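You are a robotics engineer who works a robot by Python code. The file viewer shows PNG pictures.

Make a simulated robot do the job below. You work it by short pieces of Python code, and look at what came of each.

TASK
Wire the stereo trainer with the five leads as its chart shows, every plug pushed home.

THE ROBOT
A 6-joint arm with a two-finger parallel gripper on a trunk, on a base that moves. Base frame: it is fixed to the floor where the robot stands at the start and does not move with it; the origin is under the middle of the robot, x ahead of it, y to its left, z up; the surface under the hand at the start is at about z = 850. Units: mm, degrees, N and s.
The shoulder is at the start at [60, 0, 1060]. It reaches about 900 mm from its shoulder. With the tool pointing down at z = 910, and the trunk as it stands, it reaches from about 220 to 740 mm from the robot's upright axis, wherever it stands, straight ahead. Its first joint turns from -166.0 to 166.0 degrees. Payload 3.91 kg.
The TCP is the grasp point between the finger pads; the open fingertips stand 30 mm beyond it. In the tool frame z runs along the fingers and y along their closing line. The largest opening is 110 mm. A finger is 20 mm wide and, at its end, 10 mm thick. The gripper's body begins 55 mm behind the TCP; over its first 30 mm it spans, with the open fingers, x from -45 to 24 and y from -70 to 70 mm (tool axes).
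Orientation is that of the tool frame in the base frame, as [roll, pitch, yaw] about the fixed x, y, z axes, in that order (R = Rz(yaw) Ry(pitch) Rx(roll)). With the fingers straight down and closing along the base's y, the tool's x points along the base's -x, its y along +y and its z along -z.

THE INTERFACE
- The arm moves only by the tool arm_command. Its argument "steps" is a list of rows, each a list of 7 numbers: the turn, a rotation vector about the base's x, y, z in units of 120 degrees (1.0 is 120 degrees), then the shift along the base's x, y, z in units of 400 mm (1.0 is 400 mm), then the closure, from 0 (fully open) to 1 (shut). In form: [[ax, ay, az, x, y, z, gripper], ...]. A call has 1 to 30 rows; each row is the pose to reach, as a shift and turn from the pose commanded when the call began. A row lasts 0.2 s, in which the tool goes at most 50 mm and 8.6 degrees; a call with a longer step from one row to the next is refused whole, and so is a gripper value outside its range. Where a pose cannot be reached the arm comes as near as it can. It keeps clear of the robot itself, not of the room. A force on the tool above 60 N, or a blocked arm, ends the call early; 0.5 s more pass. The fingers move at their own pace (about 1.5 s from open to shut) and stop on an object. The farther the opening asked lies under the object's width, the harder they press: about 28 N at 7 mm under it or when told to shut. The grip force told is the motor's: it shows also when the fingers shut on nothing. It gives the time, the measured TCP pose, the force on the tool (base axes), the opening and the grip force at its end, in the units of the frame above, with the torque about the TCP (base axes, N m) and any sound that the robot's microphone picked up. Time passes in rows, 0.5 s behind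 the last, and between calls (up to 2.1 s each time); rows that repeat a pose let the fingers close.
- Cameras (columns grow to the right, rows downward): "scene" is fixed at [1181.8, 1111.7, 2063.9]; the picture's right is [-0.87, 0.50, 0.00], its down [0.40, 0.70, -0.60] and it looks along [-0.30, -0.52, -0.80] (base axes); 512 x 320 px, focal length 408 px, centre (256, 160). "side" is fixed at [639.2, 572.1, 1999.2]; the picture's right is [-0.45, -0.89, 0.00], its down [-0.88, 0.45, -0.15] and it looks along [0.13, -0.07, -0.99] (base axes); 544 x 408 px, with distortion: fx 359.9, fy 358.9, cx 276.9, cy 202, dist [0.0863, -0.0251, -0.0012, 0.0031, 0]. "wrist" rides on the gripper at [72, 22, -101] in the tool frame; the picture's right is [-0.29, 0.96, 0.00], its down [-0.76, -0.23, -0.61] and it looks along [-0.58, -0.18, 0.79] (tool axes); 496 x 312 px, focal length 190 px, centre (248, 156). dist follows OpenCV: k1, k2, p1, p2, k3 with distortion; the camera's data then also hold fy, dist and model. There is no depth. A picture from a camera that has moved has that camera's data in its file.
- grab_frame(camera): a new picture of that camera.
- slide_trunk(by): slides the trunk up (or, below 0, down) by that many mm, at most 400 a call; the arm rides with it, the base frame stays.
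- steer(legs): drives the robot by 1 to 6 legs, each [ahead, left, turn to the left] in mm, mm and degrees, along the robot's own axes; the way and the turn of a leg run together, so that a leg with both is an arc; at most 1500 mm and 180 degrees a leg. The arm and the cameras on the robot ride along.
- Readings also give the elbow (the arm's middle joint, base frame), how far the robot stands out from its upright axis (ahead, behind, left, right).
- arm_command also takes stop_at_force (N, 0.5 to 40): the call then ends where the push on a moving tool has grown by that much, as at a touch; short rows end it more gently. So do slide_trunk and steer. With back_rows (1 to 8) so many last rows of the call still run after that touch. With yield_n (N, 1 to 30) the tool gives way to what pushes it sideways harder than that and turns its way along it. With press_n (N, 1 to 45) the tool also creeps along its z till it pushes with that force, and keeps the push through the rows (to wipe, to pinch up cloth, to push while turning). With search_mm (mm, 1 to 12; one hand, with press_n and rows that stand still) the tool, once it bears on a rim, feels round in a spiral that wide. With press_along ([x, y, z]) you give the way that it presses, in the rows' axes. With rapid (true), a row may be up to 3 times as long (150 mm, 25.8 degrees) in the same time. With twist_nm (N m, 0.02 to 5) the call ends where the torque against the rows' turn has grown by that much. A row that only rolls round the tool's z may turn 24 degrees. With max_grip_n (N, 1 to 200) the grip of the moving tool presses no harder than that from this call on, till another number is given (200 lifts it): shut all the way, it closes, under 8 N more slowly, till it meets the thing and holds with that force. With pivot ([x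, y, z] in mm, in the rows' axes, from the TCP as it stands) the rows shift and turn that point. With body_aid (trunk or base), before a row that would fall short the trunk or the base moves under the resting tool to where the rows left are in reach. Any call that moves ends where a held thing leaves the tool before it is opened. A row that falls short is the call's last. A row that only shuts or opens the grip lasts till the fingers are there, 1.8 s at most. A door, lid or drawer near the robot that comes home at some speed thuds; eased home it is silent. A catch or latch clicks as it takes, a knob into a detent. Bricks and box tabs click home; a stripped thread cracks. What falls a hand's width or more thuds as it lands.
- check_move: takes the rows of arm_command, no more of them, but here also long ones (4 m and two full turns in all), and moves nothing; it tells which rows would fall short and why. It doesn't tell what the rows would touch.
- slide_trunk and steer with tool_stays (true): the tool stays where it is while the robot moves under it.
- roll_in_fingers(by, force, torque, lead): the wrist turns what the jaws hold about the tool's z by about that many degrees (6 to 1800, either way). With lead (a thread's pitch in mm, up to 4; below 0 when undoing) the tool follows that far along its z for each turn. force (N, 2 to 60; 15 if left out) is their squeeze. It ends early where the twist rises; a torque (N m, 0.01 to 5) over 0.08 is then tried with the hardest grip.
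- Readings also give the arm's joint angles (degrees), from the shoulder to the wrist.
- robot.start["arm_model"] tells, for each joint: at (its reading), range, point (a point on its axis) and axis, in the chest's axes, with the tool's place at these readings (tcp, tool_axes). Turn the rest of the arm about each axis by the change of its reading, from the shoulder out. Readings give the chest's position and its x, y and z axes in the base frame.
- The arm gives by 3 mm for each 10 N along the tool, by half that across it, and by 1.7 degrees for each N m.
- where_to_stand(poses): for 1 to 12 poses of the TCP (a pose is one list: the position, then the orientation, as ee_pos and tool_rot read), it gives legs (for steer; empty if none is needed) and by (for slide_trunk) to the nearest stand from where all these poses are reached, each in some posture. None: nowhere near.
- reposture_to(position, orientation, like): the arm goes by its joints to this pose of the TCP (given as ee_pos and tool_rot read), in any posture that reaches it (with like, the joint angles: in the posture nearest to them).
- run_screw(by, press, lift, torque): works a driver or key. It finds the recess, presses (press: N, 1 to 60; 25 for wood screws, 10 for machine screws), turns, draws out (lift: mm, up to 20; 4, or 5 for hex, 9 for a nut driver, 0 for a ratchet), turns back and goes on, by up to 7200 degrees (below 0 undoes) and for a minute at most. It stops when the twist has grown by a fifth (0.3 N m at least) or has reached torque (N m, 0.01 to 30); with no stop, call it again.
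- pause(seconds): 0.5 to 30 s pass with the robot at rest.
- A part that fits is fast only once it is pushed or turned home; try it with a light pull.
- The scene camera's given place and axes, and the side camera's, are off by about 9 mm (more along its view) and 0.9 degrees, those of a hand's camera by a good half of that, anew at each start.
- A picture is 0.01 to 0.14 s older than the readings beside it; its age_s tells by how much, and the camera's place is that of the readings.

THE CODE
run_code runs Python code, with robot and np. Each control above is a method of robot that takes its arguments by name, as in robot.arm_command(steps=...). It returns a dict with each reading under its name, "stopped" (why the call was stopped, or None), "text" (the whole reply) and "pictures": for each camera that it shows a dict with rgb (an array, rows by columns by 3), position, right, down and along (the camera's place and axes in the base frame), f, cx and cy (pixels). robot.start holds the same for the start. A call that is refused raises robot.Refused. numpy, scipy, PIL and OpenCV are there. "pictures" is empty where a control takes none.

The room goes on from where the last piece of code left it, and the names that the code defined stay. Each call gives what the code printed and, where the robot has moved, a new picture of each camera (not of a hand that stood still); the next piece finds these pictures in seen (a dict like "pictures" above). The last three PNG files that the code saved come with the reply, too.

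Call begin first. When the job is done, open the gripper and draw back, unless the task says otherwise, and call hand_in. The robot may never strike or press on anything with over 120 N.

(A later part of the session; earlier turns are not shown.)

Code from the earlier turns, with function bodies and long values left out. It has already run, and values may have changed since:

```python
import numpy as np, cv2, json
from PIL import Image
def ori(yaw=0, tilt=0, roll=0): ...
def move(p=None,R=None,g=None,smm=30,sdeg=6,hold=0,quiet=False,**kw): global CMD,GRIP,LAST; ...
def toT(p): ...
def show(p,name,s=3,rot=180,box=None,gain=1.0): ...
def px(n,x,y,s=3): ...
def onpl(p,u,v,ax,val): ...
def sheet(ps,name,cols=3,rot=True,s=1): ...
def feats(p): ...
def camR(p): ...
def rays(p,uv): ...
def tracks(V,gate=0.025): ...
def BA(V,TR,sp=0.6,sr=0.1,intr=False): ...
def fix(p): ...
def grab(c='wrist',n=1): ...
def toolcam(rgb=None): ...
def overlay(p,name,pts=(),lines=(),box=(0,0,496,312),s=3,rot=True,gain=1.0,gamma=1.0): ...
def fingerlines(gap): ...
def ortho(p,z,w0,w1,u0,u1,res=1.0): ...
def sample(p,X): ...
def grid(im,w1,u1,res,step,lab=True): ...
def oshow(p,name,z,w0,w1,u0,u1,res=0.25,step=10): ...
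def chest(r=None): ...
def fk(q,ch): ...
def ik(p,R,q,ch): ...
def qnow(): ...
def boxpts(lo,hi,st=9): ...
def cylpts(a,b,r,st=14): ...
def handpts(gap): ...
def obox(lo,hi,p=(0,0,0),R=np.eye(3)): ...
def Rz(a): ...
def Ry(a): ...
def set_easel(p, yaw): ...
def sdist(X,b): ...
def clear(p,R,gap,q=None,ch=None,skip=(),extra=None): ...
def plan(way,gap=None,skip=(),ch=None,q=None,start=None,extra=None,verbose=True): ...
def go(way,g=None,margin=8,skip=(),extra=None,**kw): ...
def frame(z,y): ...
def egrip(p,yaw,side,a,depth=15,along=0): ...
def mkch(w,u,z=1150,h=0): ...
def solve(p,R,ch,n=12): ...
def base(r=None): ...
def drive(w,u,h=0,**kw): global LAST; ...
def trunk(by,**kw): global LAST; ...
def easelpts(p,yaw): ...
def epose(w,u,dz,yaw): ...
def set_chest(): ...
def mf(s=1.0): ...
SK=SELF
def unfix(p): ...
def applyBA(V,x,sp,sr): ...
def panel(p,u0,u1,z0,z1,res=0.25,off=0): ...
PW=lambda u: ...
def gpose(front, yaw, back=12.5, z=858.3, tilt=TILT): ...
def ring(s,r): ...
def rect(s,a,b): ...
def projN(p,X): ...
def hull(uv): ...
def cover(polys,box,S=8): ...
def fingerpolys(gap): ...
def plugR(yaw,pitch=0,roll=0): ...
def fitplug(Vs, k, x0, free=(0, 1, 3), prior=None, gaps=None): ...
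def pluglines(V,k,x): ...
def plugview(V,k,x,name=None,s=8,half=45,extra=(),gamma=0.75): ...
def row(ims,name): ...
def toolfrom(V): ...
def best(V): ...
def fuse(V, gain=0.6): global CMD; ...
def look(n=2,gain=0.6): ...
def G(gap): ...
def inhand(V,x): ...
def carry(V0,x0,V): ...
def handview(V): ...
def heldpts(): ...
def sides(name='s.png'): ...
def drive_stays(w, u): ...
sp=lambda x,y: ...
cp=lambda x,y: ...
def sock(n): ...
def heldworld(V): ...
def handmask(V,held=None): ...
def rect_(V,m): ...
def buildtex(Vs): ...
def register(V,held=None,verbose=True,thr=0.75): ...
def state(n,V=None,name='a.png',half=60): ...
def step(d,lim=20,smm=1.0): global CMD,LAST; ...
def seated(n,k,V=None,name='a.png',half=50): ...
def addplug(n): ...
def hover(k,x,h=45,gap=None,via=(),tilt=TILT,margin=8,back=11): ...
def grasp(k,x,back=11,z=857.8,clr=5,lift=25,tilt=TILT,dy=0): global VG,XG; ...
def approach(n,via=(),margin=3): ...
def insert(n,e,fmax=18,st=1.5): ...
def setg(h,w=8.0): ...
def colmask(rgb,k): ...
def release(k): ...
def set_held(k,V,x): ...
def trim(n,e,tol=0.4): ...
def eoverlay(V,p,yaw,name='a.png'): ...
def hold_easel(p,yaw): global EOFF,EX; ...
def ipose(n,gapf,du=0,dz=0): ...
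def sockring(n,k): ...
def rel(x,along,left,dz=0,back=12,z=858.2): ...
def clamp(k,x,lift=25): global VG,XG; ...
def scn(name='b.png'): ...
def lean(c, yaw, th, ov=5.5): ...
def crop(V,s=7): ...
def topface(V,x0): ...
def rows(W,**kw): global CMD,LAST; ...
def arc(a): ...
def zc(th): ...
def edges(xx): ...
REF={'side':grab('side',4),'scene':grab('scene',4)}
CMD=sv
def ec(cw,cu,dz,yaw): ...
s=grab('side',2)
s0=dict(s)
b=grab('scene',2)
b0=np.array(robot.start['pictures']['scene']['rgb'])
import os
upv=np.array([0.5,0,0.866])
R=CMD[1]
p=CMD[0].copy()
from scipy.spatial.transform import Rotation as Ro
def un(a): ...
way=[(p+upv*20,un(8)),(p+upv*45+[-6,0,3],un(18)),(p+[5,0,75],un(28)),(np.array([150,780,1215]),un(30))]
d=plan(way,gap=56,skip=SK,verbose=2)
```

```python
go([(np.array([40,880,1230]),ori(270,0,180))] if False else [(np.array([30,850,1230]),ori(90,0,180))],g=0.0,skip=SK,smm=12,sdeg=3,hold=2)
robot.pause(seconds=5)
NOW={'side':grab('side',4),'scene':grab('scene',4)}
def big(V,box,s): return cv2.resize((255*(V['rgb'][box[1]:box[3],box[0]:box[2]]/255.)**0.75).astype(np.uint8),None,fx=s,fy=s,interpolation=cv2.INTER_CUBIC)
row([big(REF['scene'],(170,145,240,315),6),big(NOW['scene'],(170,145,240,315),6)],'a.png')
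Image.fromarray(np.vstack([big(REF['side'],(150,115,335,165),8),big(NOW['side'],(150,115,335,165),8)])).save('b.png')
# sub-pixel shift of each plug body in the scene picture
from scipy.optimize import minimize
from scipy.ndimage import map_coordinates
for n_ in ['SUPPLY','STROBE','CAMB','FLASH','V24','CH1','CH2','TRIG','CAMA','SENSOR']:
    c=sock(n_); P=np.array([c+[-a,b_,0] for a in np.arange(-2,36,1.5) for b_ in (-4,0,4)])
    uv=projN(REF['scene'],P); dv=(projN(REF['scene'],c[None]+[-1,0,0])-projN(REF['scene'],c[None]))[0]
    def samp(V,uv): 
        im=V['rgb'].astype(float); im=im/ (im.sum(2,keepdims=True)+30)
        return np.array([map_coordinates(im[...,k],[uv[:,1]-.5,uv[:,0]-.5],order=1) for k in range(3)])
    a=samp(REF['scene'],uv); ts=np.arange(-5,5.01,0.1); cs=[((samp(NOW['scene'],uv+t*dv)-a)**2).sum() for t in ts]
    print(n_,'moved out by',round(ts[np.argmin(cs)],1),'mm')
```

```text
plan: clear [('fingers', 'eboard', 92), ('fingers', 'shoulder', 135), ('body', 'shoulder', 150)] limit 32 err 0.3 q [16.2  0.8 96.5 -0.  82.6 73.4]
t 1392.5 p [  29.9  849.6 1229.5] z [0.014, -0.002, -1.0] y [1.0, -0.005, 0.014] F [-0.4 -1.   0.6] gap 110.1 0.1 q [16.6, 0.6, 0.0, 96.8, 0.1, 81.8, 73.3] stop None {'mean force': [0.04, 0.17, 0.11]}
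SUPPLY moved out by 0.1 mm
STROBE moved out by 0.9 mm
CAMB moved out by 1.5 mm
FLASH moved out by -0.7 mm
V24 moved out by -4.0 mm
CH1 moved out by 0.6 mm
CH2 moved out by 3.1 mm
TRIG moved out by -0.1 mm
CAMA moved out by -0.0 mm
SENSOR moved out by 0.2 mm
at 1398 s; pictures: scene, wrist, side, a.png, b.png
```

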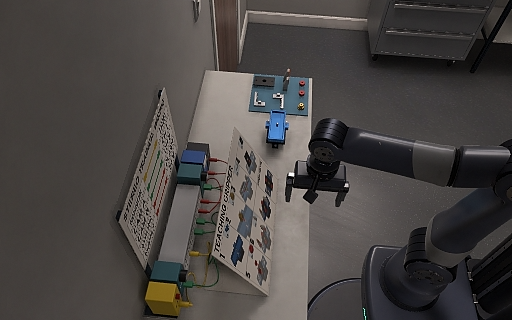

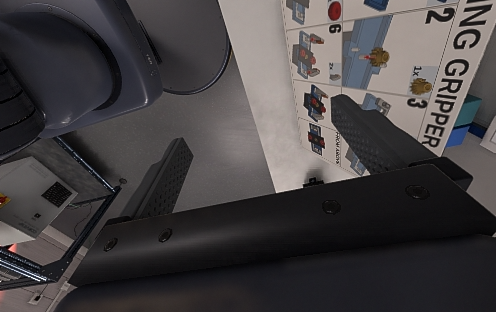

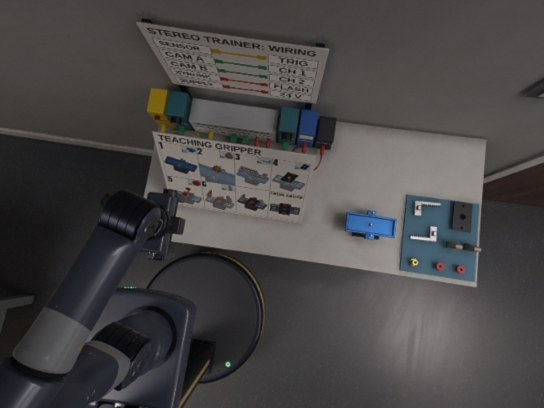

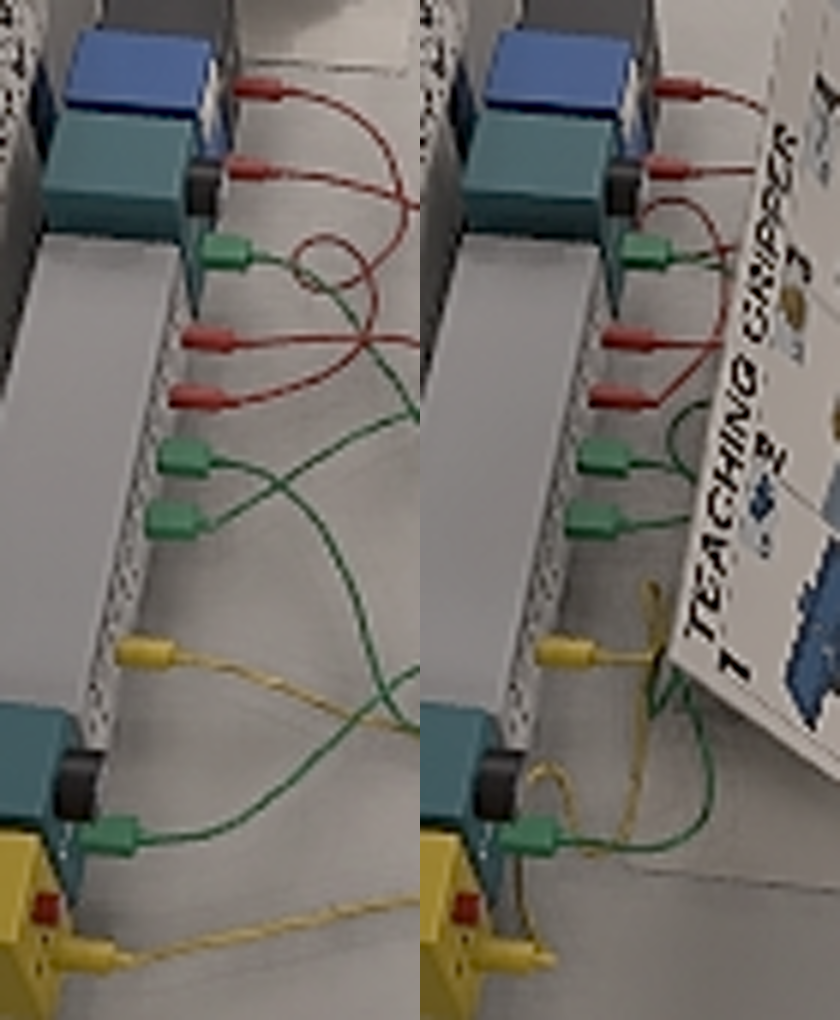

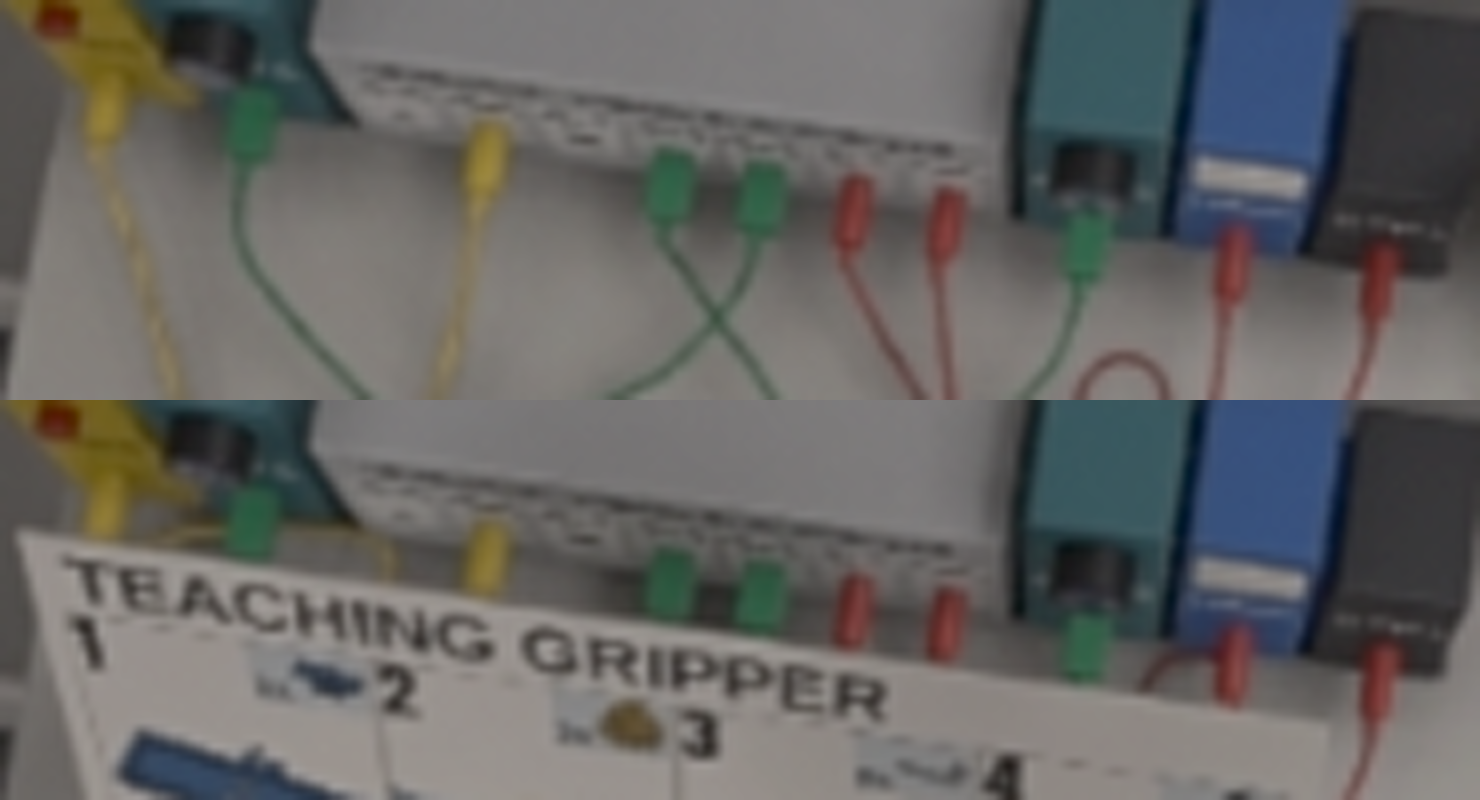

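```python
KK={'SUPPLY':'r','STROBE':'r','CAMB':'g','FLASH':'r','V24':'r','CH1':'g','CH2':'g','TRIG':'y','CAMA':'g','SENSOR':'y'}
def chroma(V,k):
    im=V['rgb'].astype(float); im=im/(im.sum(2,keepdims=True)+20); r,g,b=im[...,0],im[...,1],im[...,2]
    return {'r':r-(g+b)/2,'g':g-(r+b)/2,'y':(r+g)/2-b}[k]
import matplotlib
matplotlib.use('Agg')
import matplotlib.pyplot as plt
fig,ax=plt.subplots(4,5,figsize=(18,11))
for j,cam in enumerate(('side','scene')):
    for i,(n_,k) in enumerate(KK.items()):
        c=sock(n_); A,B=chroma(REF[cam],k),chroma(NOW[cam],k)
        def prof(I,du,ts):
            P=np.array([c+[-a,du+b_,0] for a in ts for b_ in (-2,0,2)]); uv=projN(REF[cam],P)
            return map_coordinates(I,[uv[:,1]-.5,uv[:,0]-.5],order=3).reshape(-1,3).mean(1)
        du=max(np.arange(-16,17,1.),key=lambda d_:prof(A,d_,np.arange(4,20,2.)).sum())
        ts=np.arange(-22,40,0.5); a_=ax[2*j+i//5,i%5]; a_.plot(ts,prof(A,du,ts),'k',ts,prof(B,du,ts),'r'); a_.set_title('%s %s du %d'%(cam,n_,du)); a_.grid()
plt.tight_layout(); plt.savefig('a.png',dpi=85); plt.close()
```

```text
Traceback (most recent call last):
  File "code161", line 5, in <module>
    import matplotlib
ModuleNotFoundError: No module named 'matplotlib'
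at 1398 s; pictures: none, as the robot has not moved
```

```python
canvas=np.full((4*230,5*320,3),255,np.uint8)
for j,cam in enumerate(('side','scene')):
    for i,(n_,k) in enumerate(KK.items()):
        c=sock(n_); A,B=chroma(REF[cam],k),chroma(NOW[cam],k)
        def prof(I,du,ts):
            P=np.array([c+[-a,du+b_,0] for a in ts for b_ in (-2,0,2)]); uv=projN(REF[cam],P)
            return map_coordinates(I,[uv[:,1]-.5,uv[:,0]-.5],order=3).reshape(-1,3).mean(1)
        du=max(np.arange(-16,17,1.),key=lambda d_:prof(A,d_,np.arange(4,20,2.)).sum())
        ts=np.arange(-22,42,0.25); a,b=prof(A,du,ts),prof(B,du,ts); lo,hi=min(a.min(),b.min()),max(a.max(),b.max())
        x0,y0=(i%5)*320,(2*j+i//5)*230
        for y,col in ((a,(0,0,0)),(b,(255,0,0))):
            cv2.polylines(canvas,[np.c_[x0+10+(ts+22)*4.6,y0+220-(y-lo)/(hi-lo)*190].astype(np.int32)],False,col,1,cv2.LINE_AA)
        cv2.putText(canvas,'%s %s du %d'%(cam,n_,du),(x0+10,y0+18),0,0.55,(0,0,200),1)
        def edge(y):
            m=(np.median(y[ts<-12])+np.median(y[(ts>8)&(ts<16)]))/2; return ts[np.argmax((y>m)&(ts>-12))]
        print(cam,n_,du,'front edge before/now',edge(a),edge(b))
Image.fromarray(canvas).save('a.png')
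```

```text
side SUPPLY -5.0 front edge before/now -5.5 -5.75
side STROBE -5.0 front edge before/now -1.25 -1.25
side CAMB -6.0 front edge before/now -0.25 0.0
side FLASH -5.0 front edge before/now -0.25 -0.5
side V24 -4.0 front edge before/now -0.25 -0.5
side CH1 -5.0 front edge before/now 0.25 0.0
side CH2 -5.0 front edge before/now 0.5 0.25
side TRIG -4.0 front edge before/now -0.75 -1.0
side CAMA -4.0 front edge before/now -2.0 -3.0
side SENSOR -2.0 front edge before/now -11.75 -11.75
scene SUPPLY -8.0 front edge before/now -11.75 -11.75
scene STROBE -7.0 front edge before/now -8.0 -7.75
scene CAMB -6.0 front edge before/now -11.75 -11.75
scene FLASH -8.0 front edge before/now -11.75 -11.75
scene V24 -8.0 front edge before/now -11.75 -11.75
scene CH1 -8.0 front edge before/now -11.75 -11.75
scene CH2 -8.0 front edge before/now -11.75 -11.75
scene TRIG -8.0 front edge before/now -11.75 -11.75
scene CAMA -8.0 front edge before/now -3.75 -5.5
scene SENSOR -8.0 front edge before/now -11.75 -11.75
at 1398 s; pictures: a.png
```

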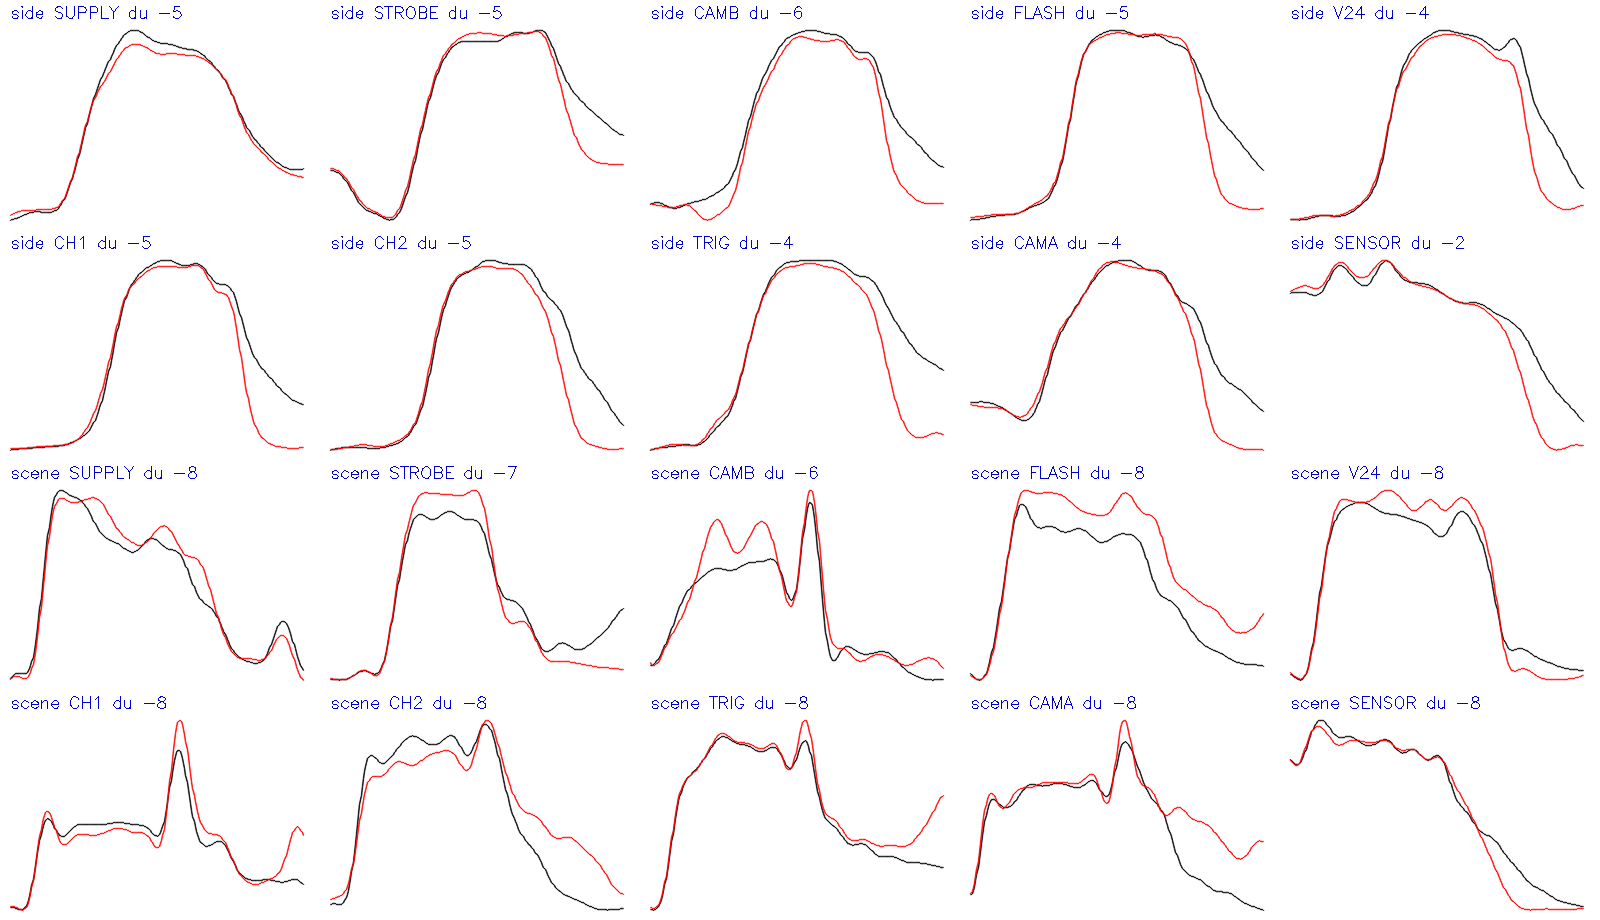

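```python
s=NOW['side']; s0=dict(s); s0['rgb']=np.array(robot.start['pictures']['side']['rgb'])
ims=[]
for V_ in (s0,s):
    oshow(V_,'t0.png',851,-20,330,0,1060,0.7,step=50); ims.append(np.array(Image.open('t0.png')))
os.remove('t0.png'); Image.fromarray(np.vstack(ims)).save('a.png')
# easel shift by matching its printed face
def ortho(V_,w0,w1,u0,u1):
    W_,U_=np.meshgrid(np.arange(w0,w1,1.),np.arange(u0,u1,1.),indexing='ij'); P=np.c_[W_.ravel(),U_.ravel(),np.full(W_.size,851.)]; uv=projN(V_,P)
    return map_coordinates(V_['rgb'].astype(np.float32).mean(2),[uv[:,1]-.5,uv[:,0]-.5],order=1).reshape(W_.shape).astype(np.float32)
T_=ortho(s0,140,200,580,950); I_=ortho(s,80,240,540,990); m=cv2.matchTemplate(I_,T_,cv2.TM_CCOEFF_NORMED); i,j=np.unravel_index(m.argmax(),m.shape); print('easel shift w,u',80+i-140,540+j-580,m.max())
```

```text
easel shift w,u -22 -1 0.9797189
at 1398 s; pictures: a.png
```

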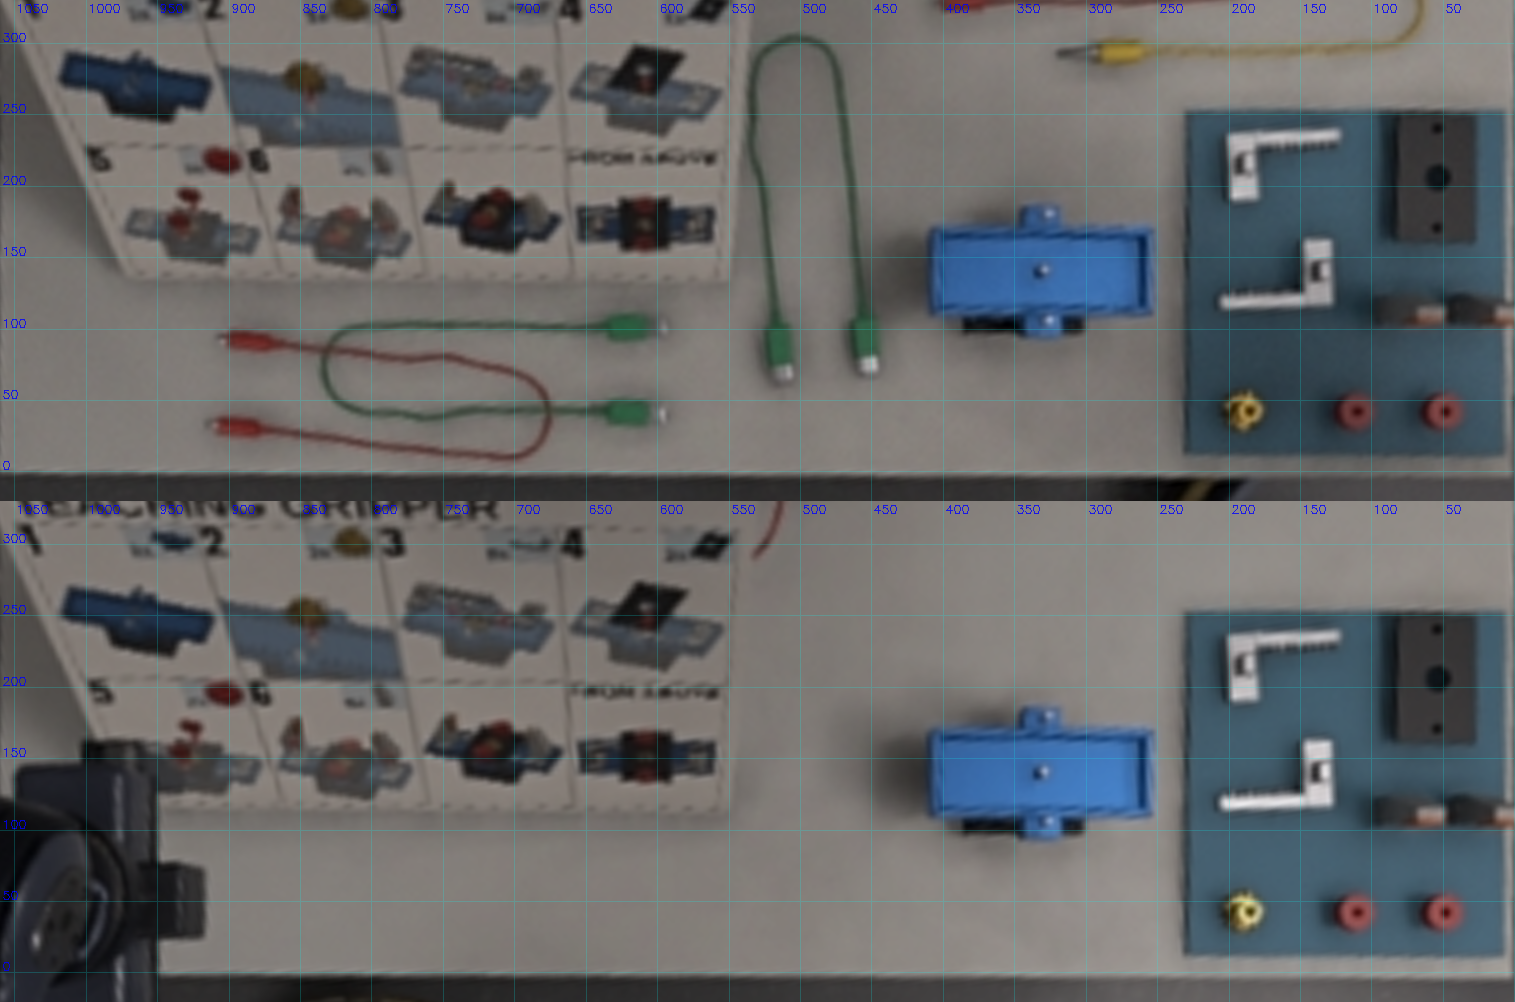

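Request:
hand_in()

```text
Handed in.
```

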